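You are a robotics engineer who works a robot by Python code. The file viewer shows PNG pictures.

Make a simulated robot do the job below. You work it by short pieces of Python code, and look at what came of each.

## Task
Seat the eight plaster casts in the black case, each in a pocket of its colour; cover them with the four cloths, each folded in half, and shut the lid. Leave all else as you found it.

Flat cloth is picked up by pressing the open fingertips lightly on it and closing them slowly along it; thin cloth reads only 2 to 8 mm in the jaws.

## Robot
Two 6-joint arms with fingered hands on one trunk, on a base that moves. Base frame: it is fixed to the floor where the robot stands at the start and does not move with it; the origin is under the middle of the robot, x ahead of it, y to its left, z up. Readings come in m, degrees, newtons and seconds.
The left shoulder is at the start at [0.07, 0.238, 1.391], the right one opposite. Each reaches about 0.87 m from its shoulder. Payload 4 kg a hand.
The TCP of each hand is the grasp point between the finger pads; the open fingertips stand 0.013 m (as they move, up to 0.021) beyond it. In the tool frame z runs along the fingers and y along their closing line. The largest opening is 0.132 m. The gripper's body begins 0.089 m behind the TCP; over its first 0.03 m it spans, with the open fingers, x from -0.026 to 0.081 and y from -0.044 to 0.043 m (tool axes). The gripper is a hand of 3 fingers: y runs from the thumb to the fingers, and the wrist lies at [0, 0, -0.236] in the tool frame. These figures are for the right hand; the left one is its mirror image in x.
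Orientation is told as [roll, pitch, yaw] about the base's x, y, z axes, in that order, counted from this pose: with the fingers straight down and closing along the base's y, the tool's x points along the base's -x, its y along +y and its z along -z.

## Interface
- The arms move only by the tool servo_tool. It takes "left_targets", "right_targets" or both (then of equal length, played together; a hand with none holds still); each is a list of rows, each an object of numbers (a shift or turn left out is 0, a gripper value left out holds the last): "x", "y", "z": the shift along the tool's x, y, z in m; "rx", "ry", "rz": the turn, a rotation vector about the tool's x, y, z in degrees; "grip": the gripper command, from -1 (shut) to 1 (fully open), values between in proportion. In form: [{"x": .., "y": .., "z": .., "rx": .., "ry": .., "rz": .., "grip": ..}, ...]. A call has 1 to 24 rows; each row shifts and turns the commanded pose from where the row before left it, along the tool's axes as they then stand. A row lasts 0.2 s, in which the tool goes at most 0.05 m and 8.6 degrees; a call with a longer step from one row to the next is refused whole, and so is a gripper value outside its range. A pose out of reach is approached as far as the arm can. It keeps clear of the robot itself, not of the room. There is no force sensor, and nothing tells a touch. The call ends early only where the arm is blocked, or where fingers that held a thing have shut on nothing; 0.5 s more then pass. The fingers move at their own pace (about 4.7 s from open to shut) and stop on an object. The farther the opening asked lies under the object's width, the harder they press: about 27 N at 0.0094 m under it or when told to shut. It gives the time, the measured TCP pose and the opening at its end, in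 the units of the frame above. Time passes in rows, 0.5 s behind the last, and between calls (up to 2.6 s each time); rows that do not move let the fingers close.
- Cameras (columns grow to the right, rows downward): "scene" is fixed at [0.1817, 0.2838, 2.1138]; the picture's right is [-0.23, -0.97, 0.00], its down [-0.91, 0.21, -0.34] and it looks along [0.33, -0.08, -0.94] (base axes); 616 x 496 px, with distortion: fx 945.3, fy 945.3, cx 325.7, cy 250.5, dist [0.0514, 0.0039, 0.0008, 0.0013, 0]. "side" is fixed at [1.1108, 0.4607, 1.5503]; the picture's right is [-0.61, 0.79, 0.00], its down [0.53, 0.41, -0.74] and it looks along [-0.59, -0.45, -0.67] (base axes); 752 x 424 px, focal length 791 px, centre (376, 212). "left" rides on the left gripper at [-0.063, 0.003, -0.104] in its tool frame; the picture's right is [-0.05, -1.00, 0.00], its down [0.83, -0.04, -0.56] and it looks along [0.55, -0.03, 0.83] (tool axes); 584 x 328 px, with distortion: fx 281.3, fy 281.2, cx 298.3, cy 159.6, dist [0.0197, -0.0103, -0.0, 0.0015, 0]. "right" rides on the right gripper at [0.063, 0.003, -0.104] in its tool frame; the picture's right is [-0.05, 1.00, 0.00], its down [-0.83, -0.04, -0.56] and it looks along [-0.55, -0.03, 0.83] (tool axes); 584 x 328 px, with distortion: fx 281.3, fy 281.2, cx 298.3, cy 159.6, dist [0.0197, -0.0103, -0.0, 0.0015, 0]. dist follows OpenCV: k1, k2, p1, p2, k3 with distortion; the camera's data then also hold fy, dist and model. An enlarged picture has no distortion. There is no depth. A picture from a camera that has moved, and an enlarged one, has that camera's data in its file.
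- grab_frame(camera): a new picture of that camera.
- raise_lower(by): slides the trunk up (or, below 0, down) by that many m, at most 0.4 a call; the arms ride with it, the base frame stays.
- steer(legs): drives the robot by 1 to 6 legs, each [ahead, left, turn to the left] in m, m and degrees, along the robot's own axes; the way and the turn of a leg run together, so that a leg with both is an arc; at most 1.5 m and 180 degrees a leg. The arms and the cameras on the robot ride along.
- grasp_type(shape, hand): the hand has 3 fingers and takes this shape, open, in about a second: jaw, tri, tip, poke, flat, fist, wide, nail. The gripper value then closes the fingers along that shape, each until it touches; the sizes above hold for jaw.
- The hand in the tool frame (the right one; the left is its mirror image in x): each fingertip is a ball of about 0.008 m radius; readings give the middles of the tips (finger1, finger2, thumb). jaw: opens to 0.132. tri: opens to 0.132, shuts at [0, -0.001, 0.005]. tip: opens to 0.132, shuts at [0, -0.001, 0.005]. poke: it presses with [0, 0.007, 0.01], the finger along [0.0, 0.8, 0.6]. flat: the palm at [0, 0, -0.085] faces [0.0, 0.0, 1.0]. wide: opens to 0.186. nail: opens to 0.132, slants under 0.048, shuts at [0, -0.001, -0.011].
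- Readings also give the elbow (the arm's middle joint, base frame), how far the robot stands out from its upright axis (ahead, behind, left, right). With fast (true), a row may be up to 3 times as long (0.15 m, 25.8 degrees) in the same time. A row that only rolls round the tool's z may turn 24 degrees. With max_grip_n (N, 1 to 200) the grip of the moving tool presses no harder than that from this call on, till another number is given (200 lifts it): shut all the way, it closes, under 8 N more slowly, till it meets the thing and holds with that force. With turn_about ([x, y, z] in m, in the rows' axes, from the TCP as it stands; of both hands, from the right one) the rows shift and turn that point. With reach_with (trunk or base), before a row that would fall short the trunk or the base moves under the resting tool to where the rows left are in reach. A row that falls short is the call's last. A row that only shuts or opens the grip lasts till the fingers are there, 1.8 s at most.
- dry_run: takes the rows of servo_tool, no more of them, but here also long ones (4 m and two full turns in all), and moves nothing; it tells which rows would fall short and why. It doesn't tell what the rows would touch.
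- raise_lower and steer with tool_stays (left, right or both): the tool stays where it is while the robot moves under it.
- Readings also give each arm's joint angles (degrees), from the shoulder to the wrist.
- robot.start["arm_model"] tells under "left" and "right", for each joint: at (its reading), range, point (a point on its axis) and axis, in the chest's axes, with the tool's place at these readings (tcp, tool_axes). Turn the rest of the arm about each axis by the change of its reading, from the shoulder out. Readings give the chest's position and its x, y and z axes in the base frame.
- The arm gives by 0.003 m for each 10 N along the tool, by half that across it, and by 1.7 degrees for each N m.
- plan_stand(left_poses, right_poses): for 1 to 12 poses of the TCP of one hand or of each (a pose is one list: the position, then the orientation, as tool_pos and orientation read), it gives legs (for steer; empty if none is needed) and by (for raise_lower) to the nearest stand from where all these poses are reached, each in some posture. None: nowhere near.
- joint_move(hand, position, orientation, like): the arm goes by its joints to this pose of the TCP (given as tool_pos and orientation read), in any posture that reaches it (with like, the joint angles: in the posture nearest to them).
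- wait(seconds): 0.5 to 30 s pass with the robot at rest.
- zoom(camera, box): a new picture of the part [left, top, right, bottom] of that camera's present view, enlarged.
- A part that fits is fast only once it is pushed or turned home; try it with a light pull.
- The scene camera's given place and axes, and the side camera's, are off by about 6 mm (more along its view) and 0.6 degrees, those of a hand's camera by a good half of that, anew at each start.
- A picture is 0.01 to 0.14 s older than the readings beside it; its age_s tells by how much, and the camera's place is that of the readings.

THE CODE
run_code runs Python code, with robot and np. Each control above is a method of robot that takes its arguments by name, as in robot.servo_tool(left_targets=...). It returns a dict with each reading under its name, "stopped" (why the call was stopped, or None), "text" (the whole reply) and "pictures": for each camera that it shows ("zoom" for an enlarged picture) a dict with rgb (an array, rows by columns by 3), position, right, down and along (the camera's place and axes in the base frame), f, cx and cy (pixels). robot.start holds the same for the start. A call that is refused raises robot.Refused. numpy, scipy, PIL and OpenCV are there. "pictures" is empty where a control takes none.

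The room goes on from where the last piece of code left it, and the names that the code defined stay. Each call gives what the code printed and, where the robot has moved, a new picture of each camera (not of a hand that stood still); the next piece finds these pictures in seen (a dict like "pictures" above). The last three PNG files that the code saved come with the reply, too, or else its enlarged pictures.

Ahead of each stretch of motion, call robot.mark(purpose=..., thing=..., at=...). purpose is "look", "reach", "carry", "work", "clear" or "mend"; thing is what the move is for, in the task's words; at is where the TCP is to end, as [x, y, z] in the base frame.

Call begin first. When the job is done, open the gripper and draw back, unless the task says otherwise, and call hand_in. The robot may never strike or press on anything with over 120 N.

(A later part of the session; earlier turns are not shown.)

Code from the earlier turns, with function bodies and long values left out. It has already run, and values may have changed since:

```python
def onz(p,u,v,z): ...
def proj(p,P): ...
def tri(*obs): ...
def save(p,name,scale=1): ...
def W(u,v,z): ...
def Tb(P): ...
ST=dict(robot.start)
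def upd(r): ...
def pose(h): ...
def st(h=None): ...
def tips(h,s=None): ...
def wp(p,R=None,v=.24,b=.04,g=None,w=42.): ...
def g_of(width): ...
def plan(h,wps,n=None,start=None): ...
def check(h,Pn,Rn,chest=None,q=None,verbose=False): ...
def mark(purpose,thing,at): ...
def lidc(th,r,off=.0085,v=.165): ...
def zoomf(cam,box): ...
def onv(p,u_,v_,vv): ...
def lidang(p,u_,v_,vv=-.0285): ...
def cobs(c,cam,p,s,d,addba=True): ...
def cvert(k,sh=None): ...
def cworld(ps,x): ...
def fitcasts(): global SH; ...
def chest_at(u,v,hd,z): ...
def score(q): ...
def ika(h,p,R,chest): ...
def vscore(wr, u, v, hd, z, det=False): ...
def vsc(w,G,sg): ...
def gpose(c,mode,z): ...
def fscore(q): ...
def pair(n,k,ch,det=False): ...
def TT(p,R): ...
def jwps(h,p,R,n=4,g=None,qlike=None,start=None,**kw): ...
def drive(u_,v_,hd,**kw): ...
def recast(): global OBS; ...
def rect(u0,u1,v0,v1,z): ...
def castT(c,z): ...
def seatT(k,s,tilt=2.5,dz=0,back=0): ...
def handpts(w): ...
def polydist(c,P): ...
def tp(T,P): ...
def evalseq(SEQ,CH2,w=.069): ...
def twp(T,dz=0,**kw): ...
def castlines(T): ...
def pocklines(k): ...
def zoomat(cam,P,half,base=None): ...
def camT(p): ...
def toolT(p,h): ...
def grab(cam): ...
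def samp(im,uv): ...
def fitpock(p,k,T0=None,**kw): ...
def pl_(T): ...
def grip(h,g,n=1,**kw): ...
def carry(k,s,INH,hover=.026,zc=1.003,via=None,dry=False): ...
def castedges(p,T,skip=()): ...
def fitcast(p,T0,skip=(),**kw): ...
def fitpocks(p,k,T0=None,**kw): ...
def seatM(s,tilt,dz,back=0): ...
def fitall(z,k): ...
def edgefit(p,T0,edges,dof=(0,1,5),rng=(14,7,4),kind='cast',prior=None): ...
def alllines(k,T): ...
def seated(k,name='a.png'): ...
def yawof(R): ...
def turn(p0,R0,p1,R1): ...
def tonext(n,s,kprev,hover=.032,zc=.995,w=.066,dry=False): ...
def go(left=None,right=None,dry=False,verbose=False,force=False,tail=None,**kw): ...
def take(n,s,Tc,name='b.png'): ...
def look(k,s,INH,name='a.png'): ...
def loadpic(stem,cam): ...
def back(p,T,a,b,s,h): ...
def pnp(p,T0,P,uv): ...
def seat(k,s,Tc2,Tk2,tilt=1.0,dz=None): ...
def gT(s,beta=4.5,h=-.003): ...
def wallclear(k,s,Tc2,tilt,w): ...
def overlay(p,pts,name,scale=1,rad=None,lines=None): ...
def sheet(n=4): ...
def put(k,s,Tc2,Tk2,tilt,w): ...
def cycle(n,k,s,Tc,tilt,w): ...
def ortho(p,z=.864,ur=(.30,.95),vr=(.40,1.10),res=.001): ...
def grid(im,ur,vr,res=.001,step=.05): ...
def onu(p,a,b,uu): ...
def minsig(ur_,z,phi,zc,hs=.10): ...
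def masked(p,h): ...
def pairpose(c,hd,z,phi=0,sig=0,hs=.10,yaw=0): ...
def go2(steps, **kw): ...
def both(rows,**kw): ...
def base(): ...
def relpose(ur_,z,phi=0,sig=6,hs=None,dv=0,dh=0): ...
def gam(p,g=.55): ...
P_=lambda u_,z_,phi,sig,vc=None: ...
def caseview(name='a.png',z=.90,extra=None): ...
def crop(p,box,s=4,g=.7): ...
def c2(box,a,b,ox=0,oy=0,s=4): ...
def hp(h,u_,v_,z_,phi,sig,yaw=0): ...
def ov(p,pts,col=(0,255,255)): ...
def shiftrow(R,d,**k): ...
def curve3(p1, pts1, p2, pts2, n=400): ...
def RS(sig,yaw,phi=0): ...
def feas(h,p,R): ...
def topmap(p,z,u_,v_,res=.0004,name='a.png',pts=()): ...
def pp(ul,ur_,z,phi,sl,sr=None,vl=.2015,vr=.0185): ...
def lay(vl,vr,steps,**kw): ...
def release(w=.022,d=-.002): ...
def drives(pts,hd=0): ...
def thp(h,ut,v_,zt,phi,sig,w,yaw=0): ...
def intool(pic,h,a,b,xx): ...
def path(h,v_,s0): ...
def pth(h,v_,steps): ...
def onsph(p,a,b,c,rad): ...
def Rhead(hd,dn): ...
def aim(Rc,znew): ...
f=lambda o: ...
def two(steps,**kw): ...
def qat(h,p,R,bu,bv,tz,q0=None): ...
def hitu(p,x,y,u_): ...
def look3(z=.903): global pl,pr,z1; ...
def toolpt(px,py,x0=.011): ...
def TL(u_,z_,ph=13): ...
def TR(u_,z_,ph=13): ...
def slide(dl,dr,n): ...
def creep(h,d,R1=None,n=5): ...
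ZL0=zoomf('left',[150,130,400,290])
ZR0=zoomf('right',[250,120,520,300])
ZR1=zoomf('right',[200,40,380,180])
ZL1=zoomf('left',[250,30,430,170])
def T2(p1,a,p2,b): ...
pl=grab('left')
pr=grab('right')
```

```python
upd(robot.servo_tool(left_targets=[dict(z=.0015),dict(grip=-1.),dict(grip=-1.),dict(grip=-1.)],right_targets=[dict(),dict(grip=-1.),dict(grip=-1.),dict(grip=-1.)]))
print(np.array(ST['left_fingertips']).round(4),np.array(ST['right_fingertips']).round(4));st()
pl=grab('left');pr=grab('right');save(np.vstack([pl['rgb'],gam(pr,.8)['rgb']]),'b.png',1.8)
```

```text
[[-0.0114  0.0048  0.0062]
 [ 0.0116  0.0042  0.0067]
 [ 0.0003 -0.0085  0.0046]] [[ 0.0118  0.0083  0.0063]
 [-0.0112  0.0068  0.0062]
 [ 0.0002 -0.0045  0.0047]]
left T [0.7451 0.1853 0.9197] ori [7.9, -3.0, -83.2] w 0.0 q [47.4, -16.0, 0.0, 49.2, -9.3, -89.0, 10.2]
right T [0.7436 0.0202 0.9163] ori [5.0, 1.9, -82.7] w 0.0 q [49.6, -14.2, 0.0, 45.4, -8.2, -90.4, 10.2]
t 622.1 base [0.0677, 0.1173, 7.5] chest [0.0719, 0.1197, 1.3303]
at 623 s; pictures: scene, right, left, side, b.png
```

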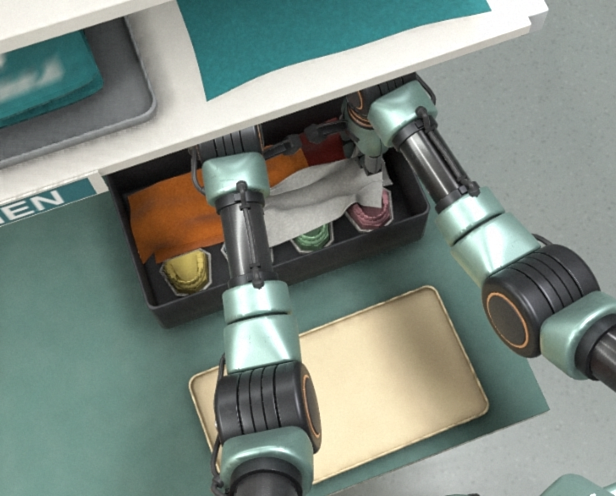

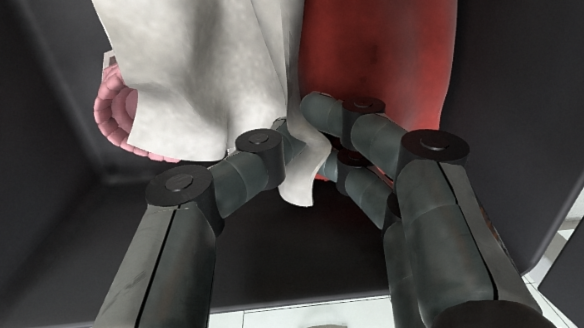

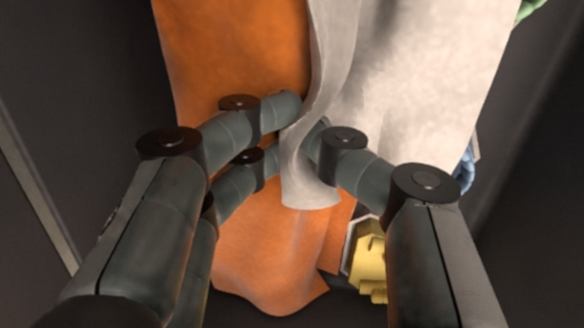

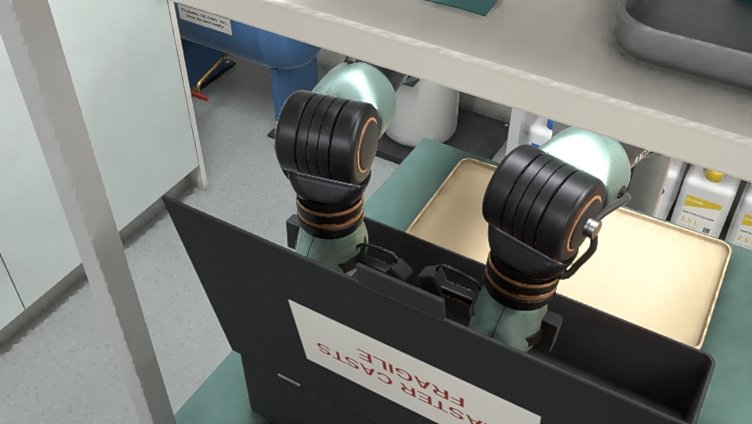

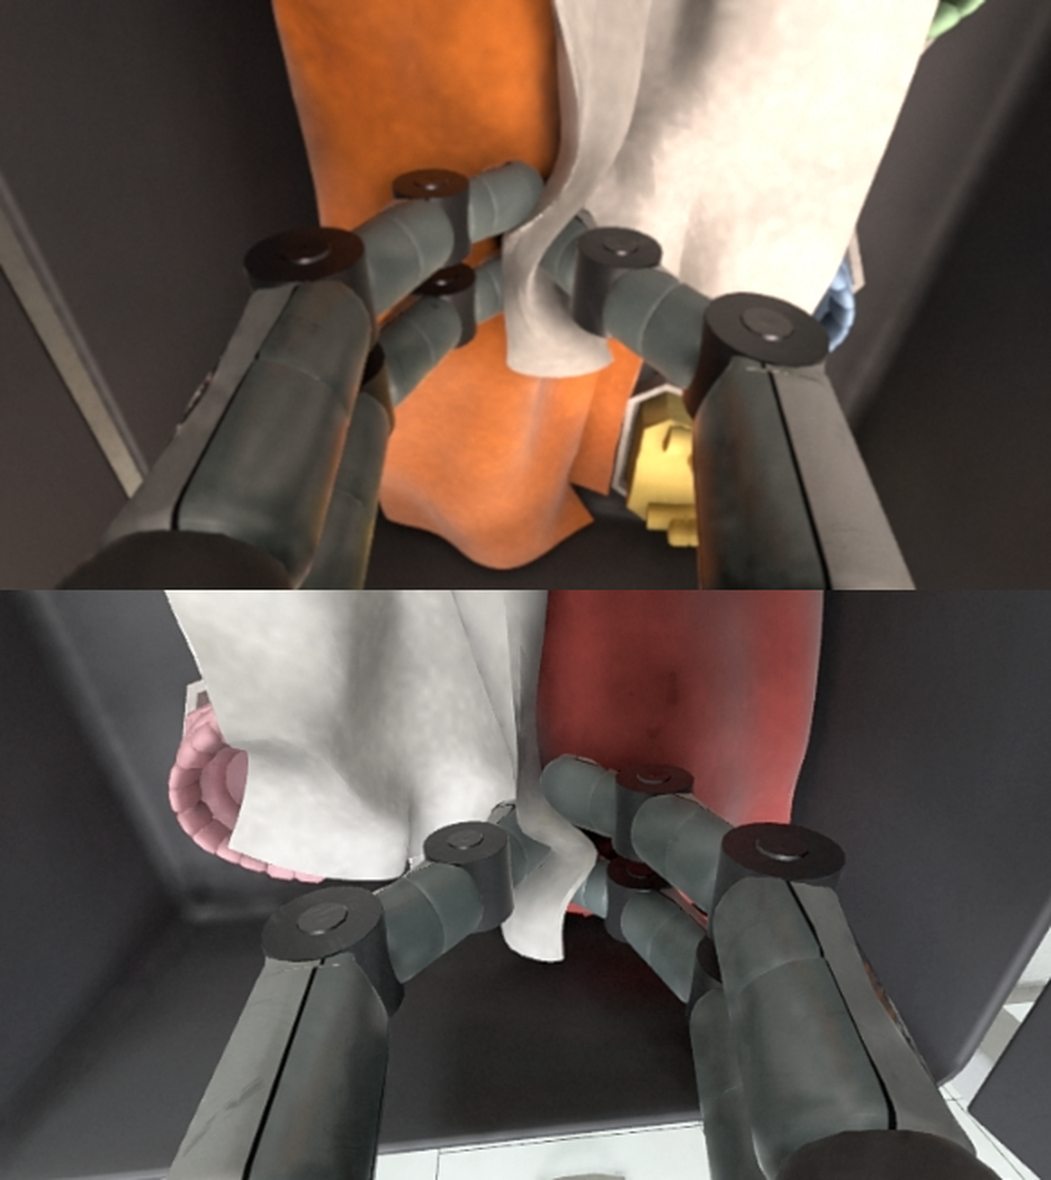

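```python
mark('carry','white cloth',W(.735,.022,1.055))
go(left=[wp(*hp('left',.742,.187,.95,7,4),v=.06,b=.015),wp(*hp('left',.735,.191,1.055,8,7),v=.09)],
   right=[wp(*hp('right',.742,.021,.95,6,4),v=.06,b=.015),wp(*hp('right',.735,.022,1.055,8,7),v=.09)])
pl=grab('left');pr=grab('right');save(np.vstack([pl['rgb'],gam(pr,.8)['rgb']]),'b.png',1.6)
z1=zoomf('scene',[230,100,470,300]);save(z1,'a.png',1.5);zs=zoomf('side',[300,160,620,380]);save(zs,'c.png',1.3)
```

```text
left 10 rows; ik err 0.0000 margin 6 q2min -16 q4min 49 |q6|min 90 step 3 shelf 0.068 end [  52.  -15.    0.   66.   -4. -109.    9.]
right 10 rows; ik err 0.0000 margin 5 q2min -15 q4min 46 |q6|min 91 step 3 shelf 0.068 end [  52.  -15.    0.   67.   -4. -110.    9.]
left at [0.7338 0.1906 1.0557] err mm [-1.2 -0.4  0.7] w 0.0 t 625.6
right at [0.7354 0.0228 1.0557] err mm [0.4 0.8 0.7] w 0.0 t 625.6
at 626 s; pictures: scene, right, left, side, b.png, a.png, c.png
```

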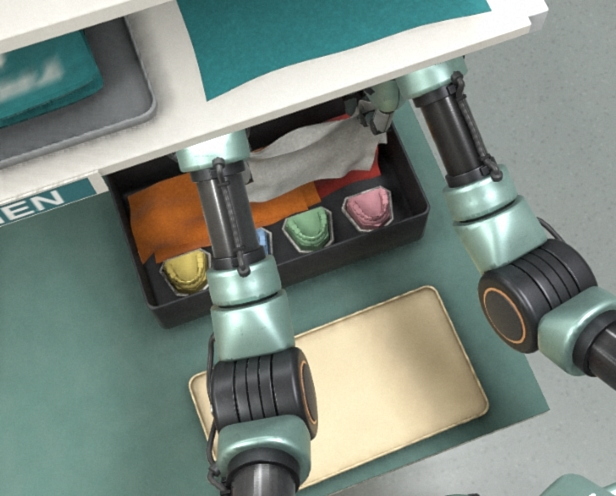

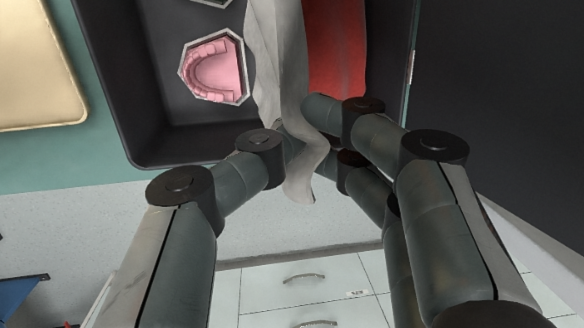

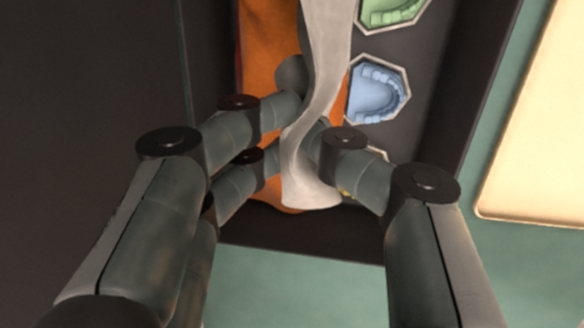

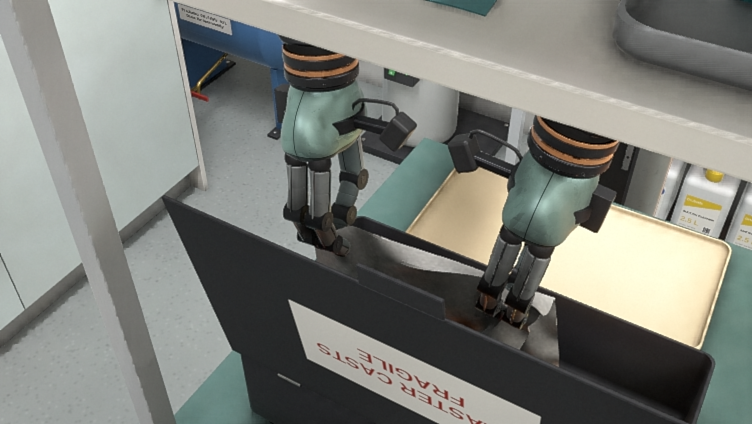

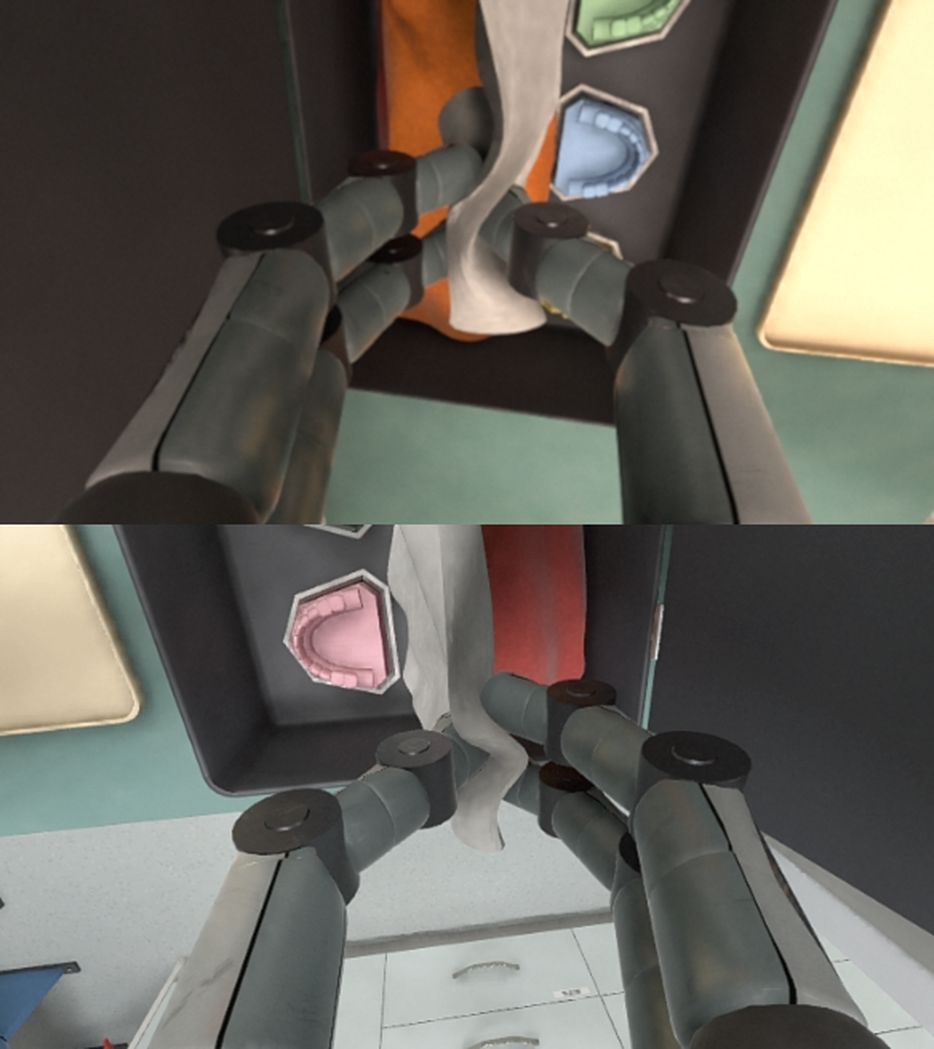

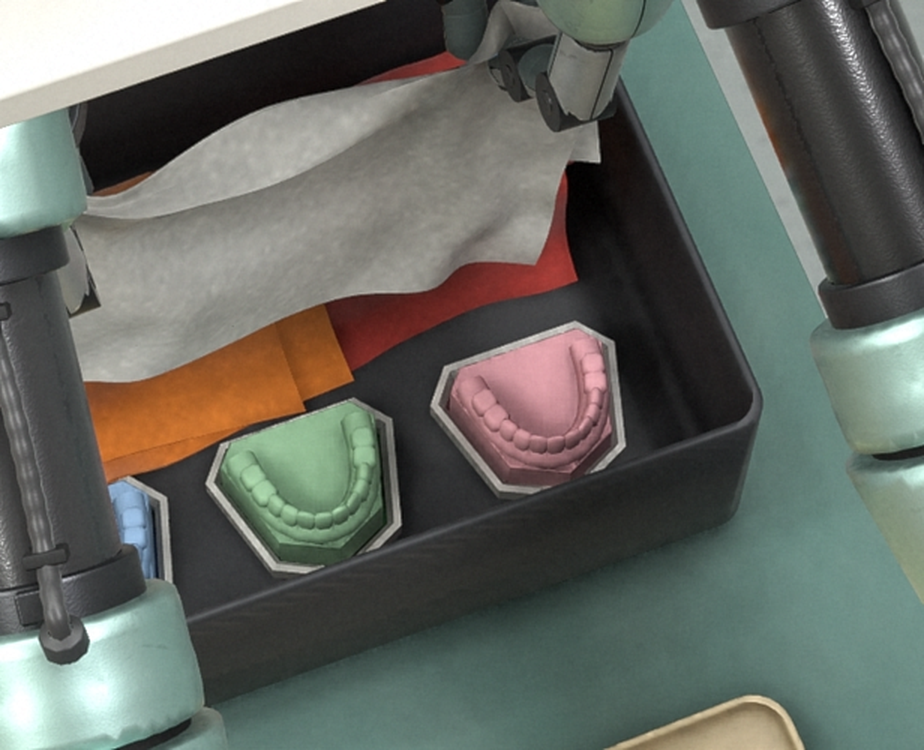

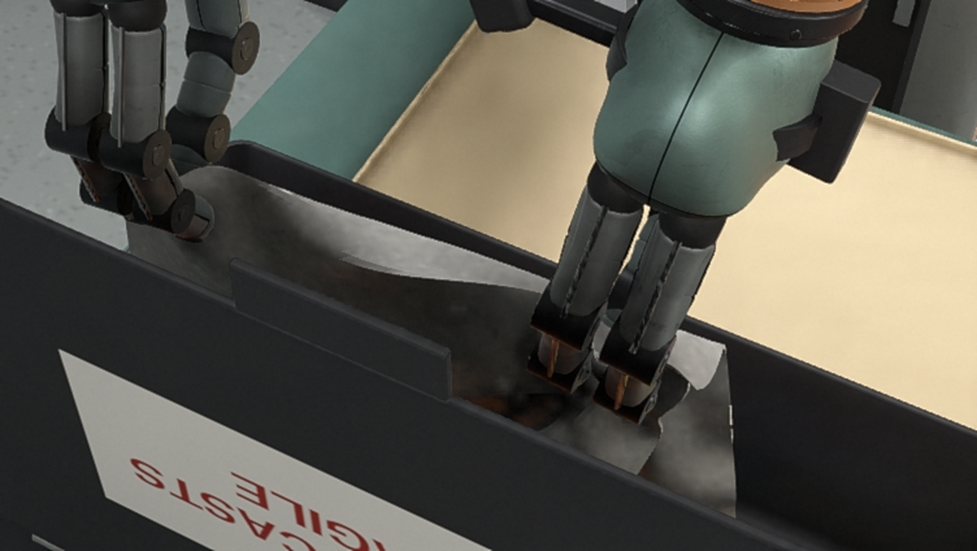

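```python
for n_,px in[('near R corner',(535,265)),('near',(440,285)),('near',(330,305)),('near',(230,345)),('near',(130,382)),('far R corner',(598,162))]:
    print(n_,[hitu(z1,px[0]/1.5,px[1]/1.5,u_).round(3) for u_ in(.705,.72,.735,.75)])
zr=zoomf('right',[200,0,360,140]);zl=zoomf('left',[240,0,400,140]);save(np.vstack([gam(zr,.7)['rgb'],gam(zl,.8)['rgb']]),'a.png',1.6)
for px in[(388,35),(405,140),(425,205)]: print('Rcam',[Tb(onz(pr,px[0]/1.6,px[1]/1.6,z_)).round(3) for z_ in(.93,.96,.99)])
for px in[(440,120),(475,87)]: print('Lcam',[Tb(onz(pl,px[0]/1.6,px[1]/1.6,z_)).round(3) for z_ in(.93,.96,.99)])
```

```text
near R corner [array([0.705, 0.023, 0.944]), array([0.72 , 0.016, 0.909]), array([0.735, 0.009, 0.873]), array([0.75 , 0.002, 0.837])]
near [array([0.705, 0.06 , 0.956]), array([0.72 , 0.054, 0.92 ]), array([0.735, 0.048, 0.885]), array([0.75 , 0.042, 0.85 ])]
near [array([0.705, 0.102, 0.971]), array([0.72 , 0.097, 0.937]), array([0.735, 0.092, 0.902]), array([0.75 , 0.087, 0.867])]
near [array([0.705, 0.139, 0.967]), array([0.72 , 0.136, 0.932]), array([0.735, 0.132, 0.897]), array([0.75 , 0.128, 0.862])]
near [array([0.705, 0.177, 0.966]), array([0.72 , 0.174, 0.931]), array([0.735, 0.172, 0.896]), array([0.75 , 0.169, 0.861])]
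far R corner [array([0.705, 0.003, 1.012]), array([ 0.72 , -0.005,  0.978]), array([ 0.735, -0.013,  0.944]), array([ 0.75 , -0.021,  0.911])]
Rcam [array([0.709, 0.069, 0.93 ]), array([0.711, 0.069, 0.96 ]), array([0.713, 0.069, 0.99 ])]
Rcam [array([0.711, 0.02 , 0.93 ]), array([0.713, 0.026, 0.96 ]), array([0.714, 0.032, 0.99 ])]
Rcam [array([ 0.718, -0.017,  0.93 ]), array([ 0.718, -0.006,  0.96 ]), array([0.719, 0.005, 0.99 ])]
Lcam [array([0.77 , 0.187, 0.93 ]), array([0.764, 0.181, 0.96 ]), array([0.758, 0.175, 0.99 ])]
Lcam [array([0.753, 0.169, 0.93 ]), array([0.749, 0.166, 0.96 ]), array([0.744, 0.162, 0.99 ])]
at 626 s; pictures: a.png
```

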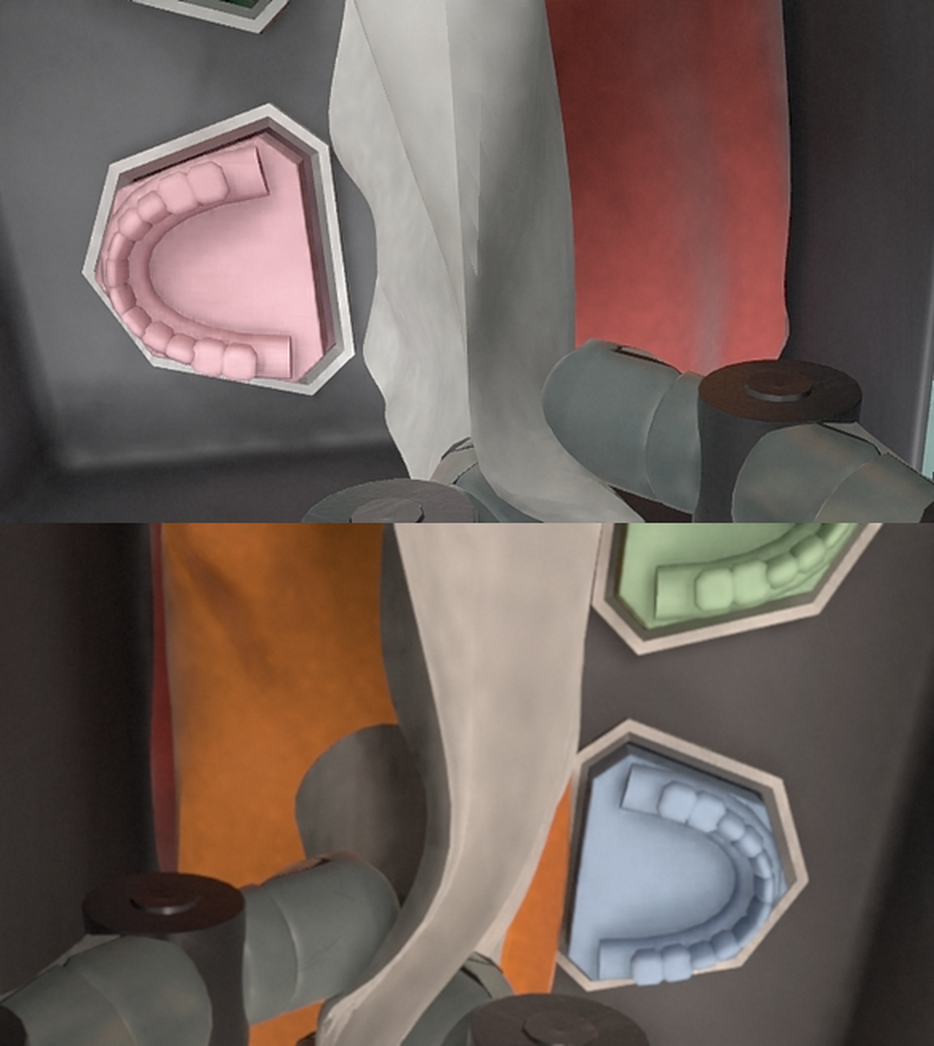

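```python
p0,R0=pose('right')
for px in[(259,141),(236,146),(180,183),(146,190)]: print(px,toolpt(*px,x0=.009).round(4))
mark('carry','white cloth',W(.70,.14,1.055))
drive(.045,.226,0);st()
```

```text
(259, 141) [ 0.009  -0.0156 -0.0177]
(236, 146) [ 0.009  -0.0237 -0.0207]
(180, 183) [ 0.009  -0.0371 -0.0416]
(146, 190) [ 0.009  -0.0464 -0.0444]
leg [-0.0366, 0.1182, -0.3] now [0.0433 0.2294] -0.3 t 627.7
left T [0.6965 0.3093 1.0558] ori [8.4, -7.0, -83.6] w 0.0 q [51.0, -16.2, 0.0, 67.8, -5.4, -110.1, 9.3]
right T [0.6972 0.1418 1.0561] ori [7.9, 6.9, -82.2] w 0.0 q [51.2, -14.8, 0.0, 67.9, -4.1, -110.7, 9.0]
t 627.7 base [0.0142, 0.233, 6.9] chest [0.0189, 0.2359, 1.3303]
at 628 s; pictures: scene, right, left, side
```

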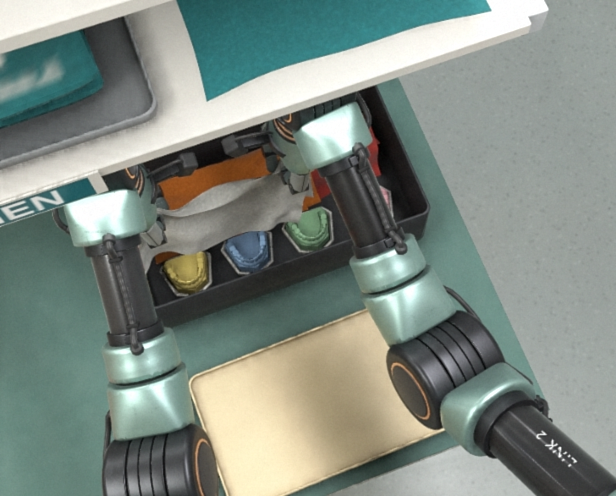

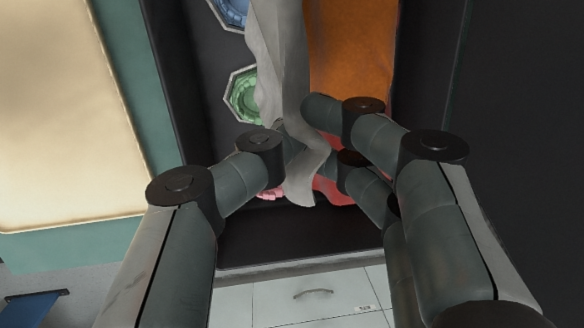

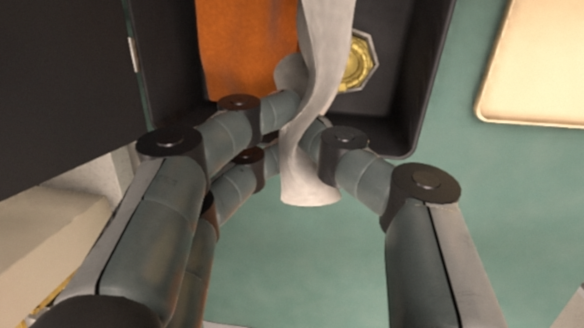

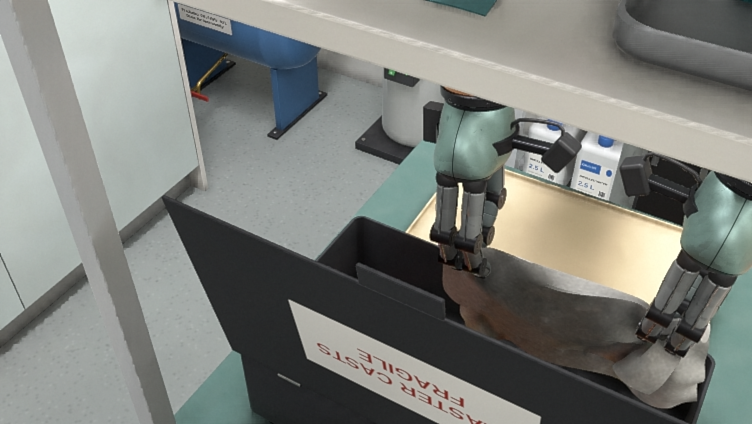

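```python
zs=zoomf('side',[420,230,740,424]);save(gam(zs,.8),'a.png',1.4);z1=zoomf('scene',[120,150,330,310]);save(gam(z1,.8),'b.png',1.6);pl=grab('left');zl=zoomf('left',[240,0,400,140]);save(gam(zl,.8),'c.png',1.5)
```

```text
at 628 s; pictures: a.png, b.png, c.png
```

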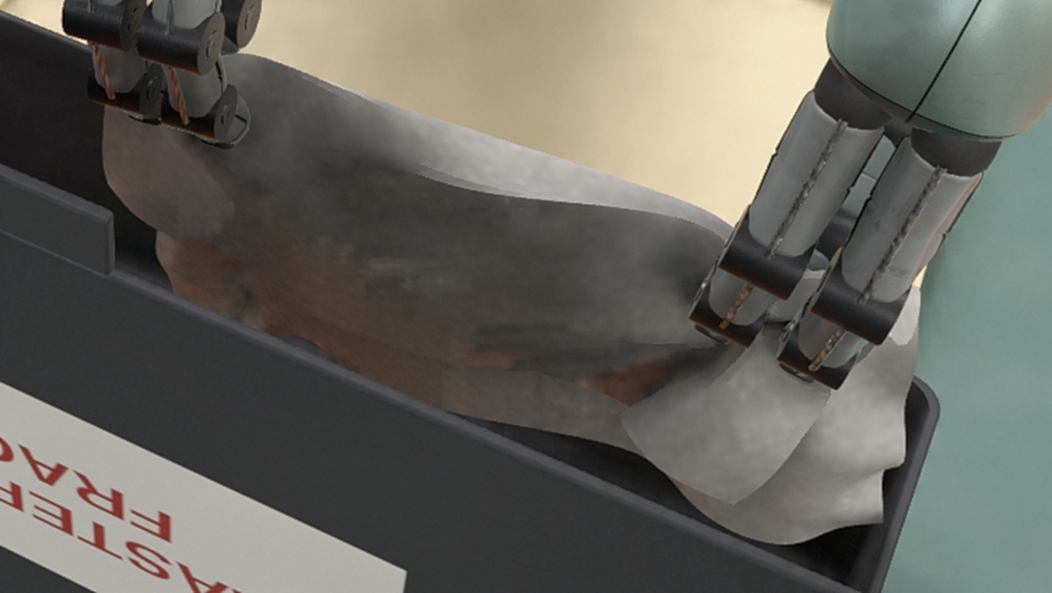

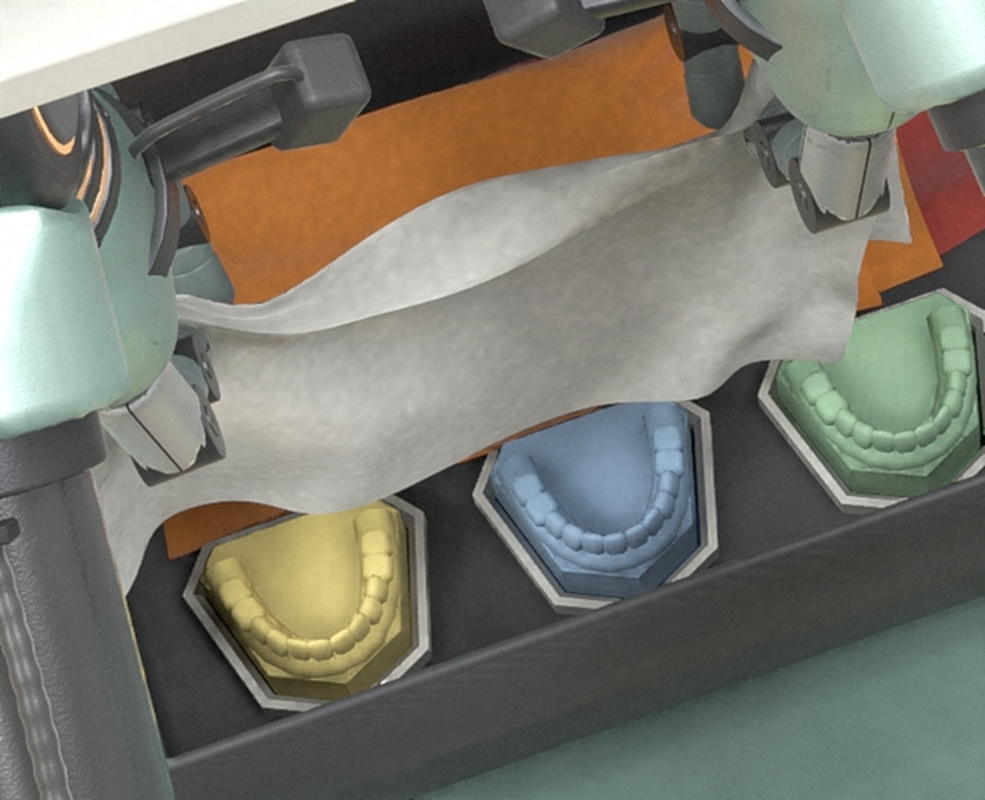

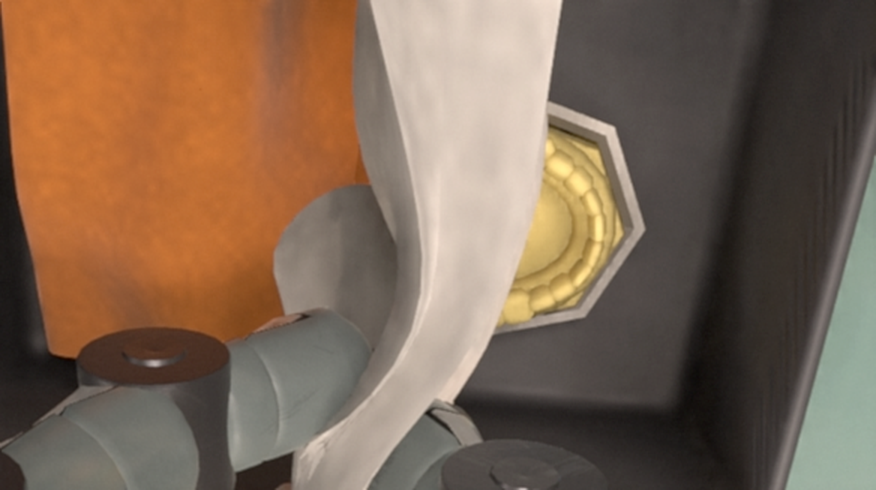

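```python
mark('carry','white cloth',W(.660,.139,.938))
VL,VR=.309,.138
def lay2(steps,**kw):
    return go2([(dict(left=hp('left',u_,VL,z_,ph,sg),right=hp('right',u_,VR,z_,ph,sg)),dict(v=sp,b=bl)) for u_,z_,ph,sg,sp,bl in steps],**kw)
lay2([(.795,1.056,22,7,.10,.006),(.765,1.03,16,6,.06,.015),(.70,.967,4,4,.07,.015),(.672,.945,-1,3,.05,.01)])
def look4(v0,v1,z=.903):
    global pl,pr,z1
    pl=grab('left');pr=grab('right');c=proj(grab('scene'),W(.71,(v0+v1)/2,.9))[0];z1=zoomf('scene',[int(c[0]-125),int(c[1]-100),int(c[0]+125),int(c[1]+100)])
    A=np.hstack([grid(ortho(gam(p_,.7),z,(.60,.83),vv,.0003),(.60,.83),vv,.0003) for p_,vv in((pl,(v1-.15,v1)),(pr,(v0,v0+.15)))]);save(A,'a.png');topmap(z1,z,(.60,.82),(v0,v1),res=.0003,name='c.png');save(np.vstack([pl['rgb'],gam(pr,.8)['rgb']]),'b.png',1.6)
look4(.07,.37)
```

```text
left 19 rows; ik err 0.0000 margin 7 q2min -16 q4min 46 |q6|min 86 step 5 shelf 0.069 end [  49.  -16.    0.   51.   -7. -101.   11.]
right 19 rows; ik err 0.0000 margin 8 q2min -14 q4min 48 |q6|min 87 step 5 shelf 0.068 end [  48.  -14.    0.   53.   -7. -102.   10.]
left at [0.6728 0.3057 0.9448] err mm [ 0.8 -3.3 -0.2] w 0.0 t 632.2
right at [0.6729 0.1378 0.9445] err mm [ 0.9 -0.2 -0.5] w 0.0 t 632.2
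at 632 s; pictures: scene, right, left, side, a.png, c.png, b.png
```

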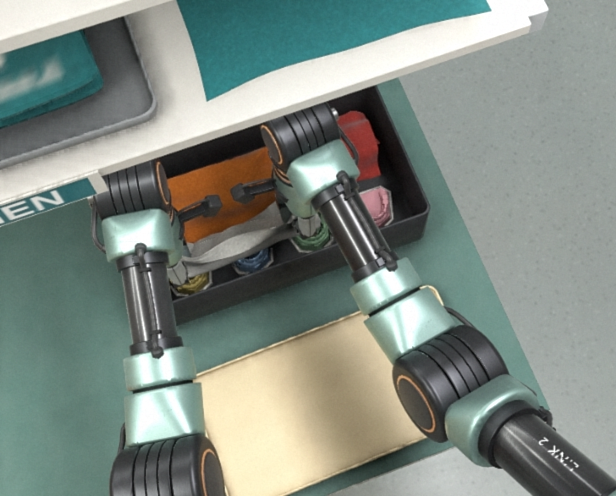

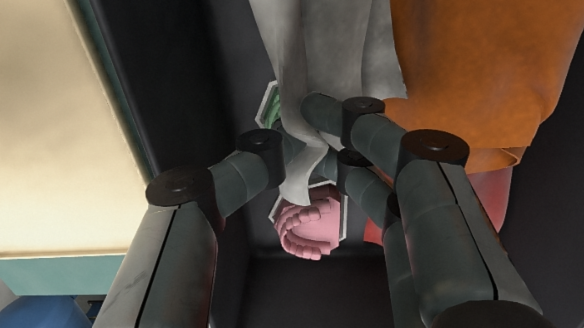

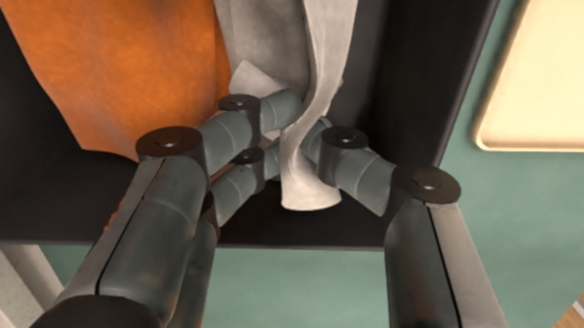

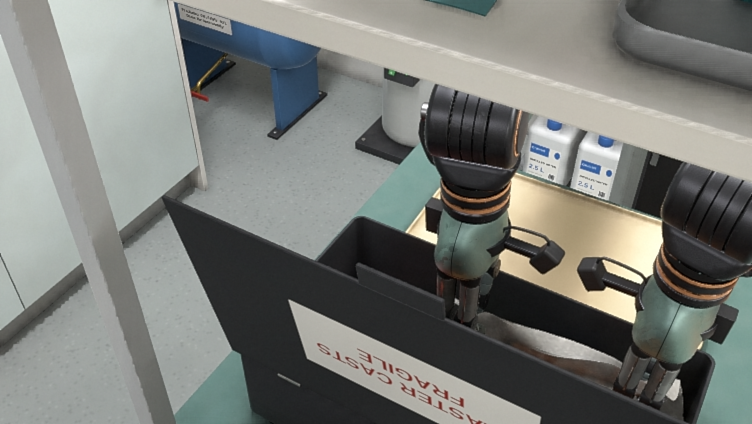

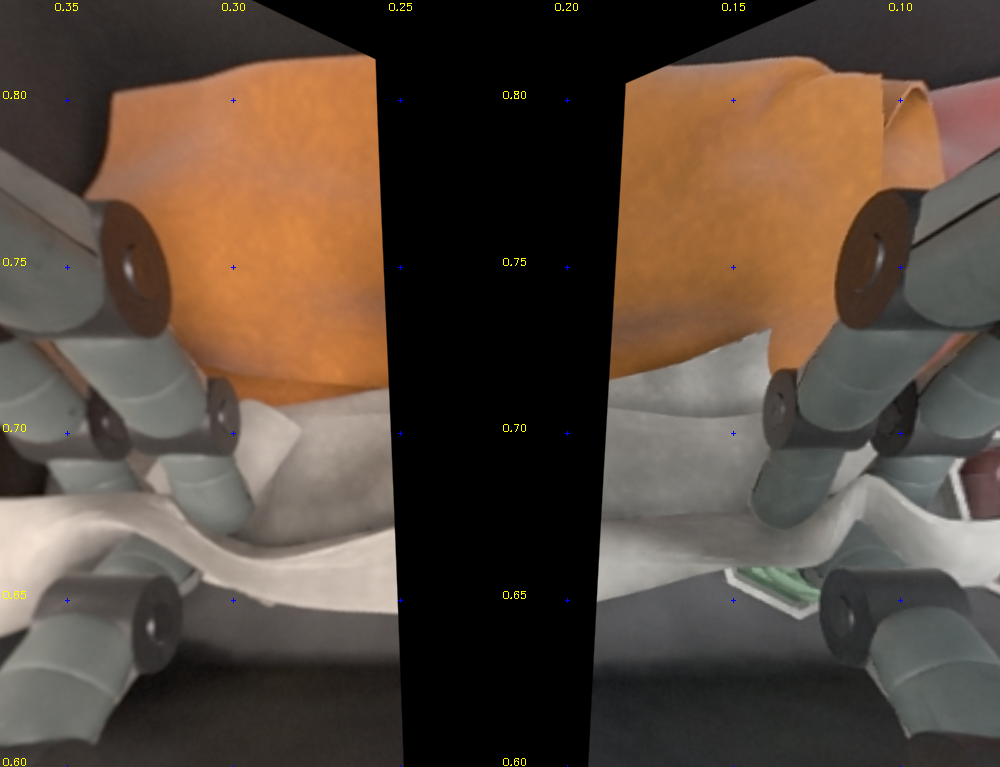

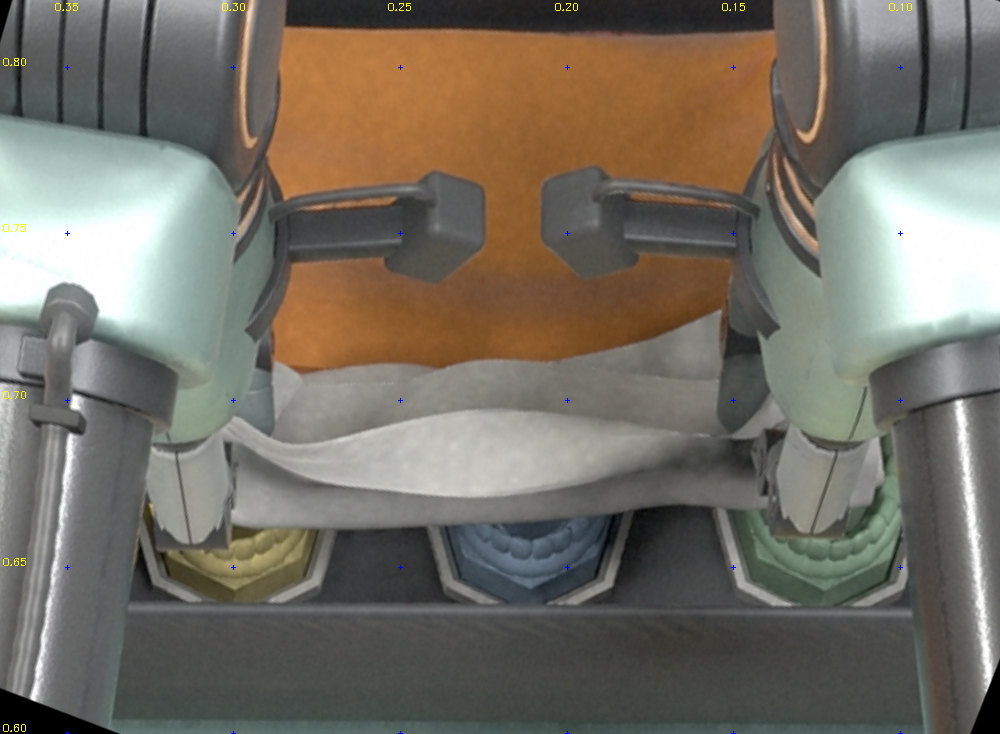

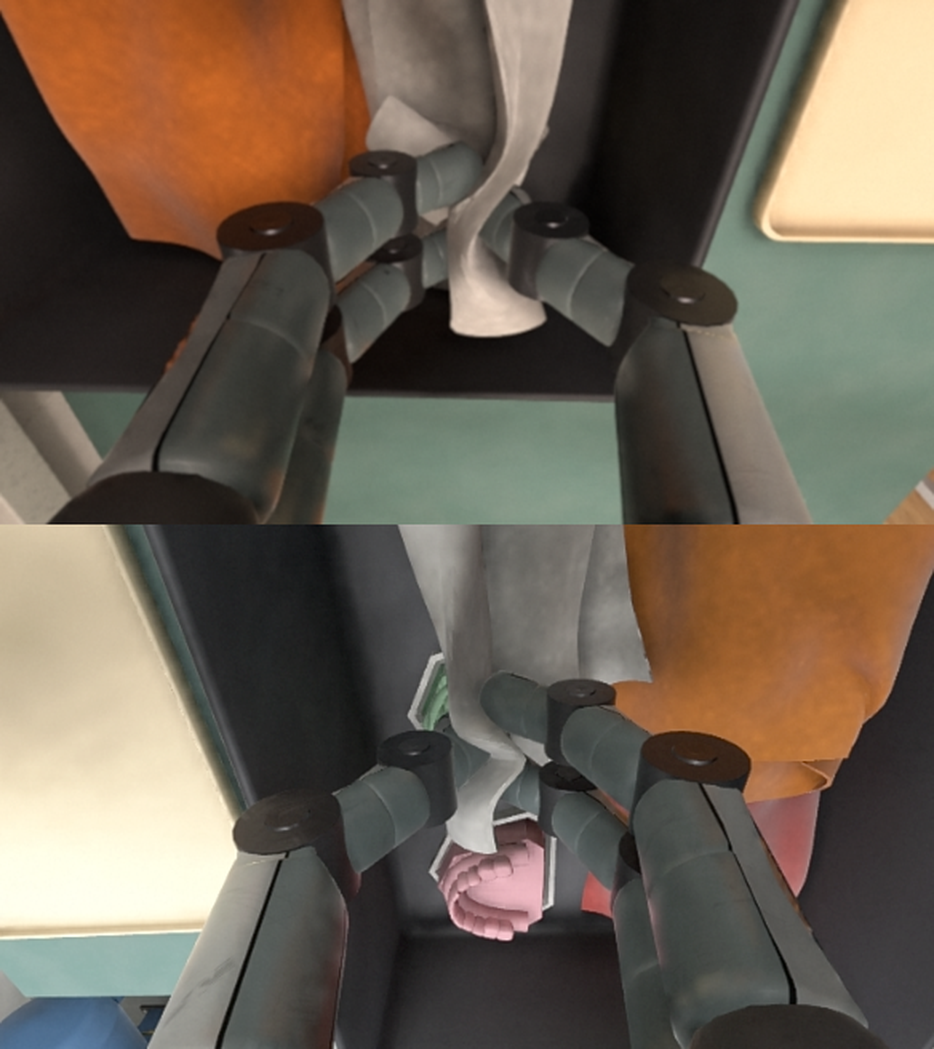

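```python
mark('mend','white cloth',W(.44,.10,1.06))
VL,VR=.307,.140
lay2([(.678,.975,2,3,.07,.015),(.675,1.065,14,8,.11,.01)])
drive(-.19,.186,0);st()
zs=zoomf('side',[430,100,752,320]);save(zs,'a.png',1.4);z1=zoomf('scene',[200,290,440,480]);save(z1,'b.png',1.4)
```

```text
left 7 rows; ik err 0.0000 margin 4 q2min -18 q4min 54 |q6|min 102 step 6 shelf 0.063 end [  44.  -18.    0.   82.   -9. -111.    6.]
right 7 rows; ik err 0.0000 margin 3 q2min -17 q4min 55 |q6|min 103 step 6 shelf 0.063 end [  44.  -17.    0.   82.   -8. -112.    6.]
left hand would fall short: row 5, 6, 7 (row 5: the arm would meet the robot's body; short by 0.016 m and 2.0 degrees; no clear posture reaches the last pose from here; it does with the base -0.071 m ahead and -0.071 to the left; it does with the tool turned by [-14.0, -2.0, -4.0] degrees about the base axes; with reach_with the robot looks for a place from which the rows are in reach)
left fingertips at the last pose, as now bent (base frame): [[0.639, 0.379, 1.062], [0.636, 0.403, 1.058], [0.625, 0.39, 1.058]]
right fingertips at the last pose, as now bent (base frame): [[0.659, 0.236, 1.062], [0.662, 0.213, 1.059], [0.648, 0.223, 1.059]]
Traceback (most recent call last):
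  File "code341", line 4, in <module>
    lay2([(.678,.975,2,3,.07,.015),(.675,1.065,14,8,.11,.01)])
    ~~~~^^^^^^^^^^^^^^^^^^^^^^^^^^^^^^^^^^^^^^^^^^^^^^^^^^^^^^
  File "code340", line 5, in lay2
    return go2([(dict(left=hp('left',u_,VL,z_,ph,sg),right=hp('right',u_,VR,z_,ph,sg)),dict(v=sp,b=bl)) for u_,z_,ph,sg,sp,bl in steps],**kw)
  File "code76", line 6, in go2
    return go(left=[wp(*o['left'],**k) for o,k in steps],right=[wp(*o['right'],**k) for o,k in steps],**kw)
  File "code54", line 11, in go
    if 'fall short' in tx: print(tx);raise RuntimeError('dry run')
                                     ^^^^^^^^^^^^^^^^^^^^^^^^^^^^^
RuntimeError: dry run
at 632 s; pictures: scene, side
```

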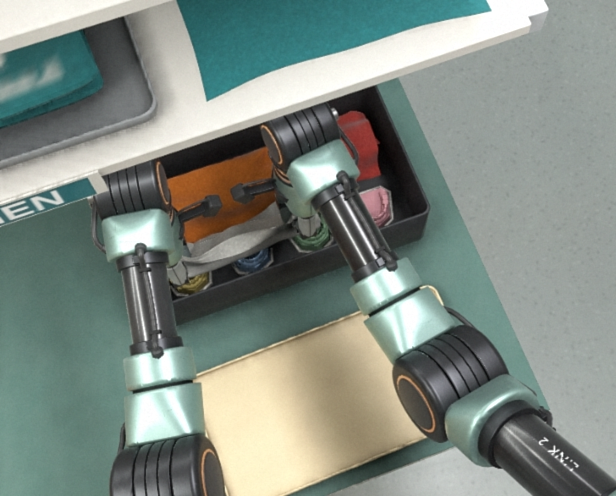

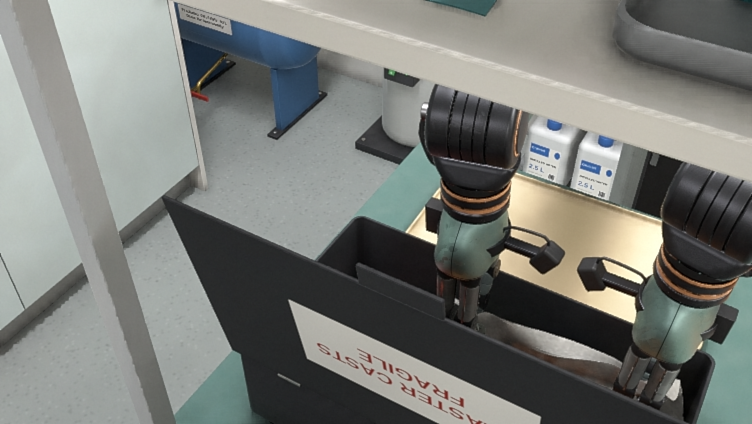

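```python
VL,VR=.309,.142
lay2([(.682,.975,1,4,.07,.015),(.692,1.055,7,8,.11,.01)])
drive(-.195,.186,0);st()
zs=zoomf('side',[430,100,752,320]);save(zs,'a.png',1.4);z1=zoomf('scene',[200,290,440,480]);save(z1,'b.png',1.4)
```

```text
left 7 rows; ik err 0.0000 margin 4 q2min -16 q4min 53 |q6|min 102 step 3 shelf 0.068 end [  51.  -15.    0.   67.   -3. -111.   10.]
right 7 rows; ik err 0.0000 margin 4 q2min -15 q4min 54 |q6|min 103 step 3 shelf 0.068 end [  51.  -15.    0.   67.   -3. -111.    9.]
left at [0.6926 0.3096 1.0548] err mm [ 0.6  0.6 -0.2] w 0.0 t 634.0
right at [0.6919 0.1413 1.0545] err mm [-0.1 -0.7 -0.5] w 0.0 t 634.0
leg [-0.2382, -0.0442, 0.4] now [-0.192   0.1837] 0.3 t 636.5
left T [0.4515 0.2711 1.0551] ori [6.7, -7.8, -83.2] w 0.0 q [51.3, -15.4, 0.0, 67.5, -3.4, -111.5, 9.6]
right T [0.4527 0.103  1.055 ] ori [6.9, 8.0, -81.2] w 0.0 q [50.9, -14.6, 0.0, 68.5, -2.7, -111.8, 8.8]
t 636.5 base [-0.2135, 0.1582, 7.5] chest [-0.2129, 0.1603, 1.3303]
at 637 s; pictures: scene, right, left, side, a.png, b.png
```

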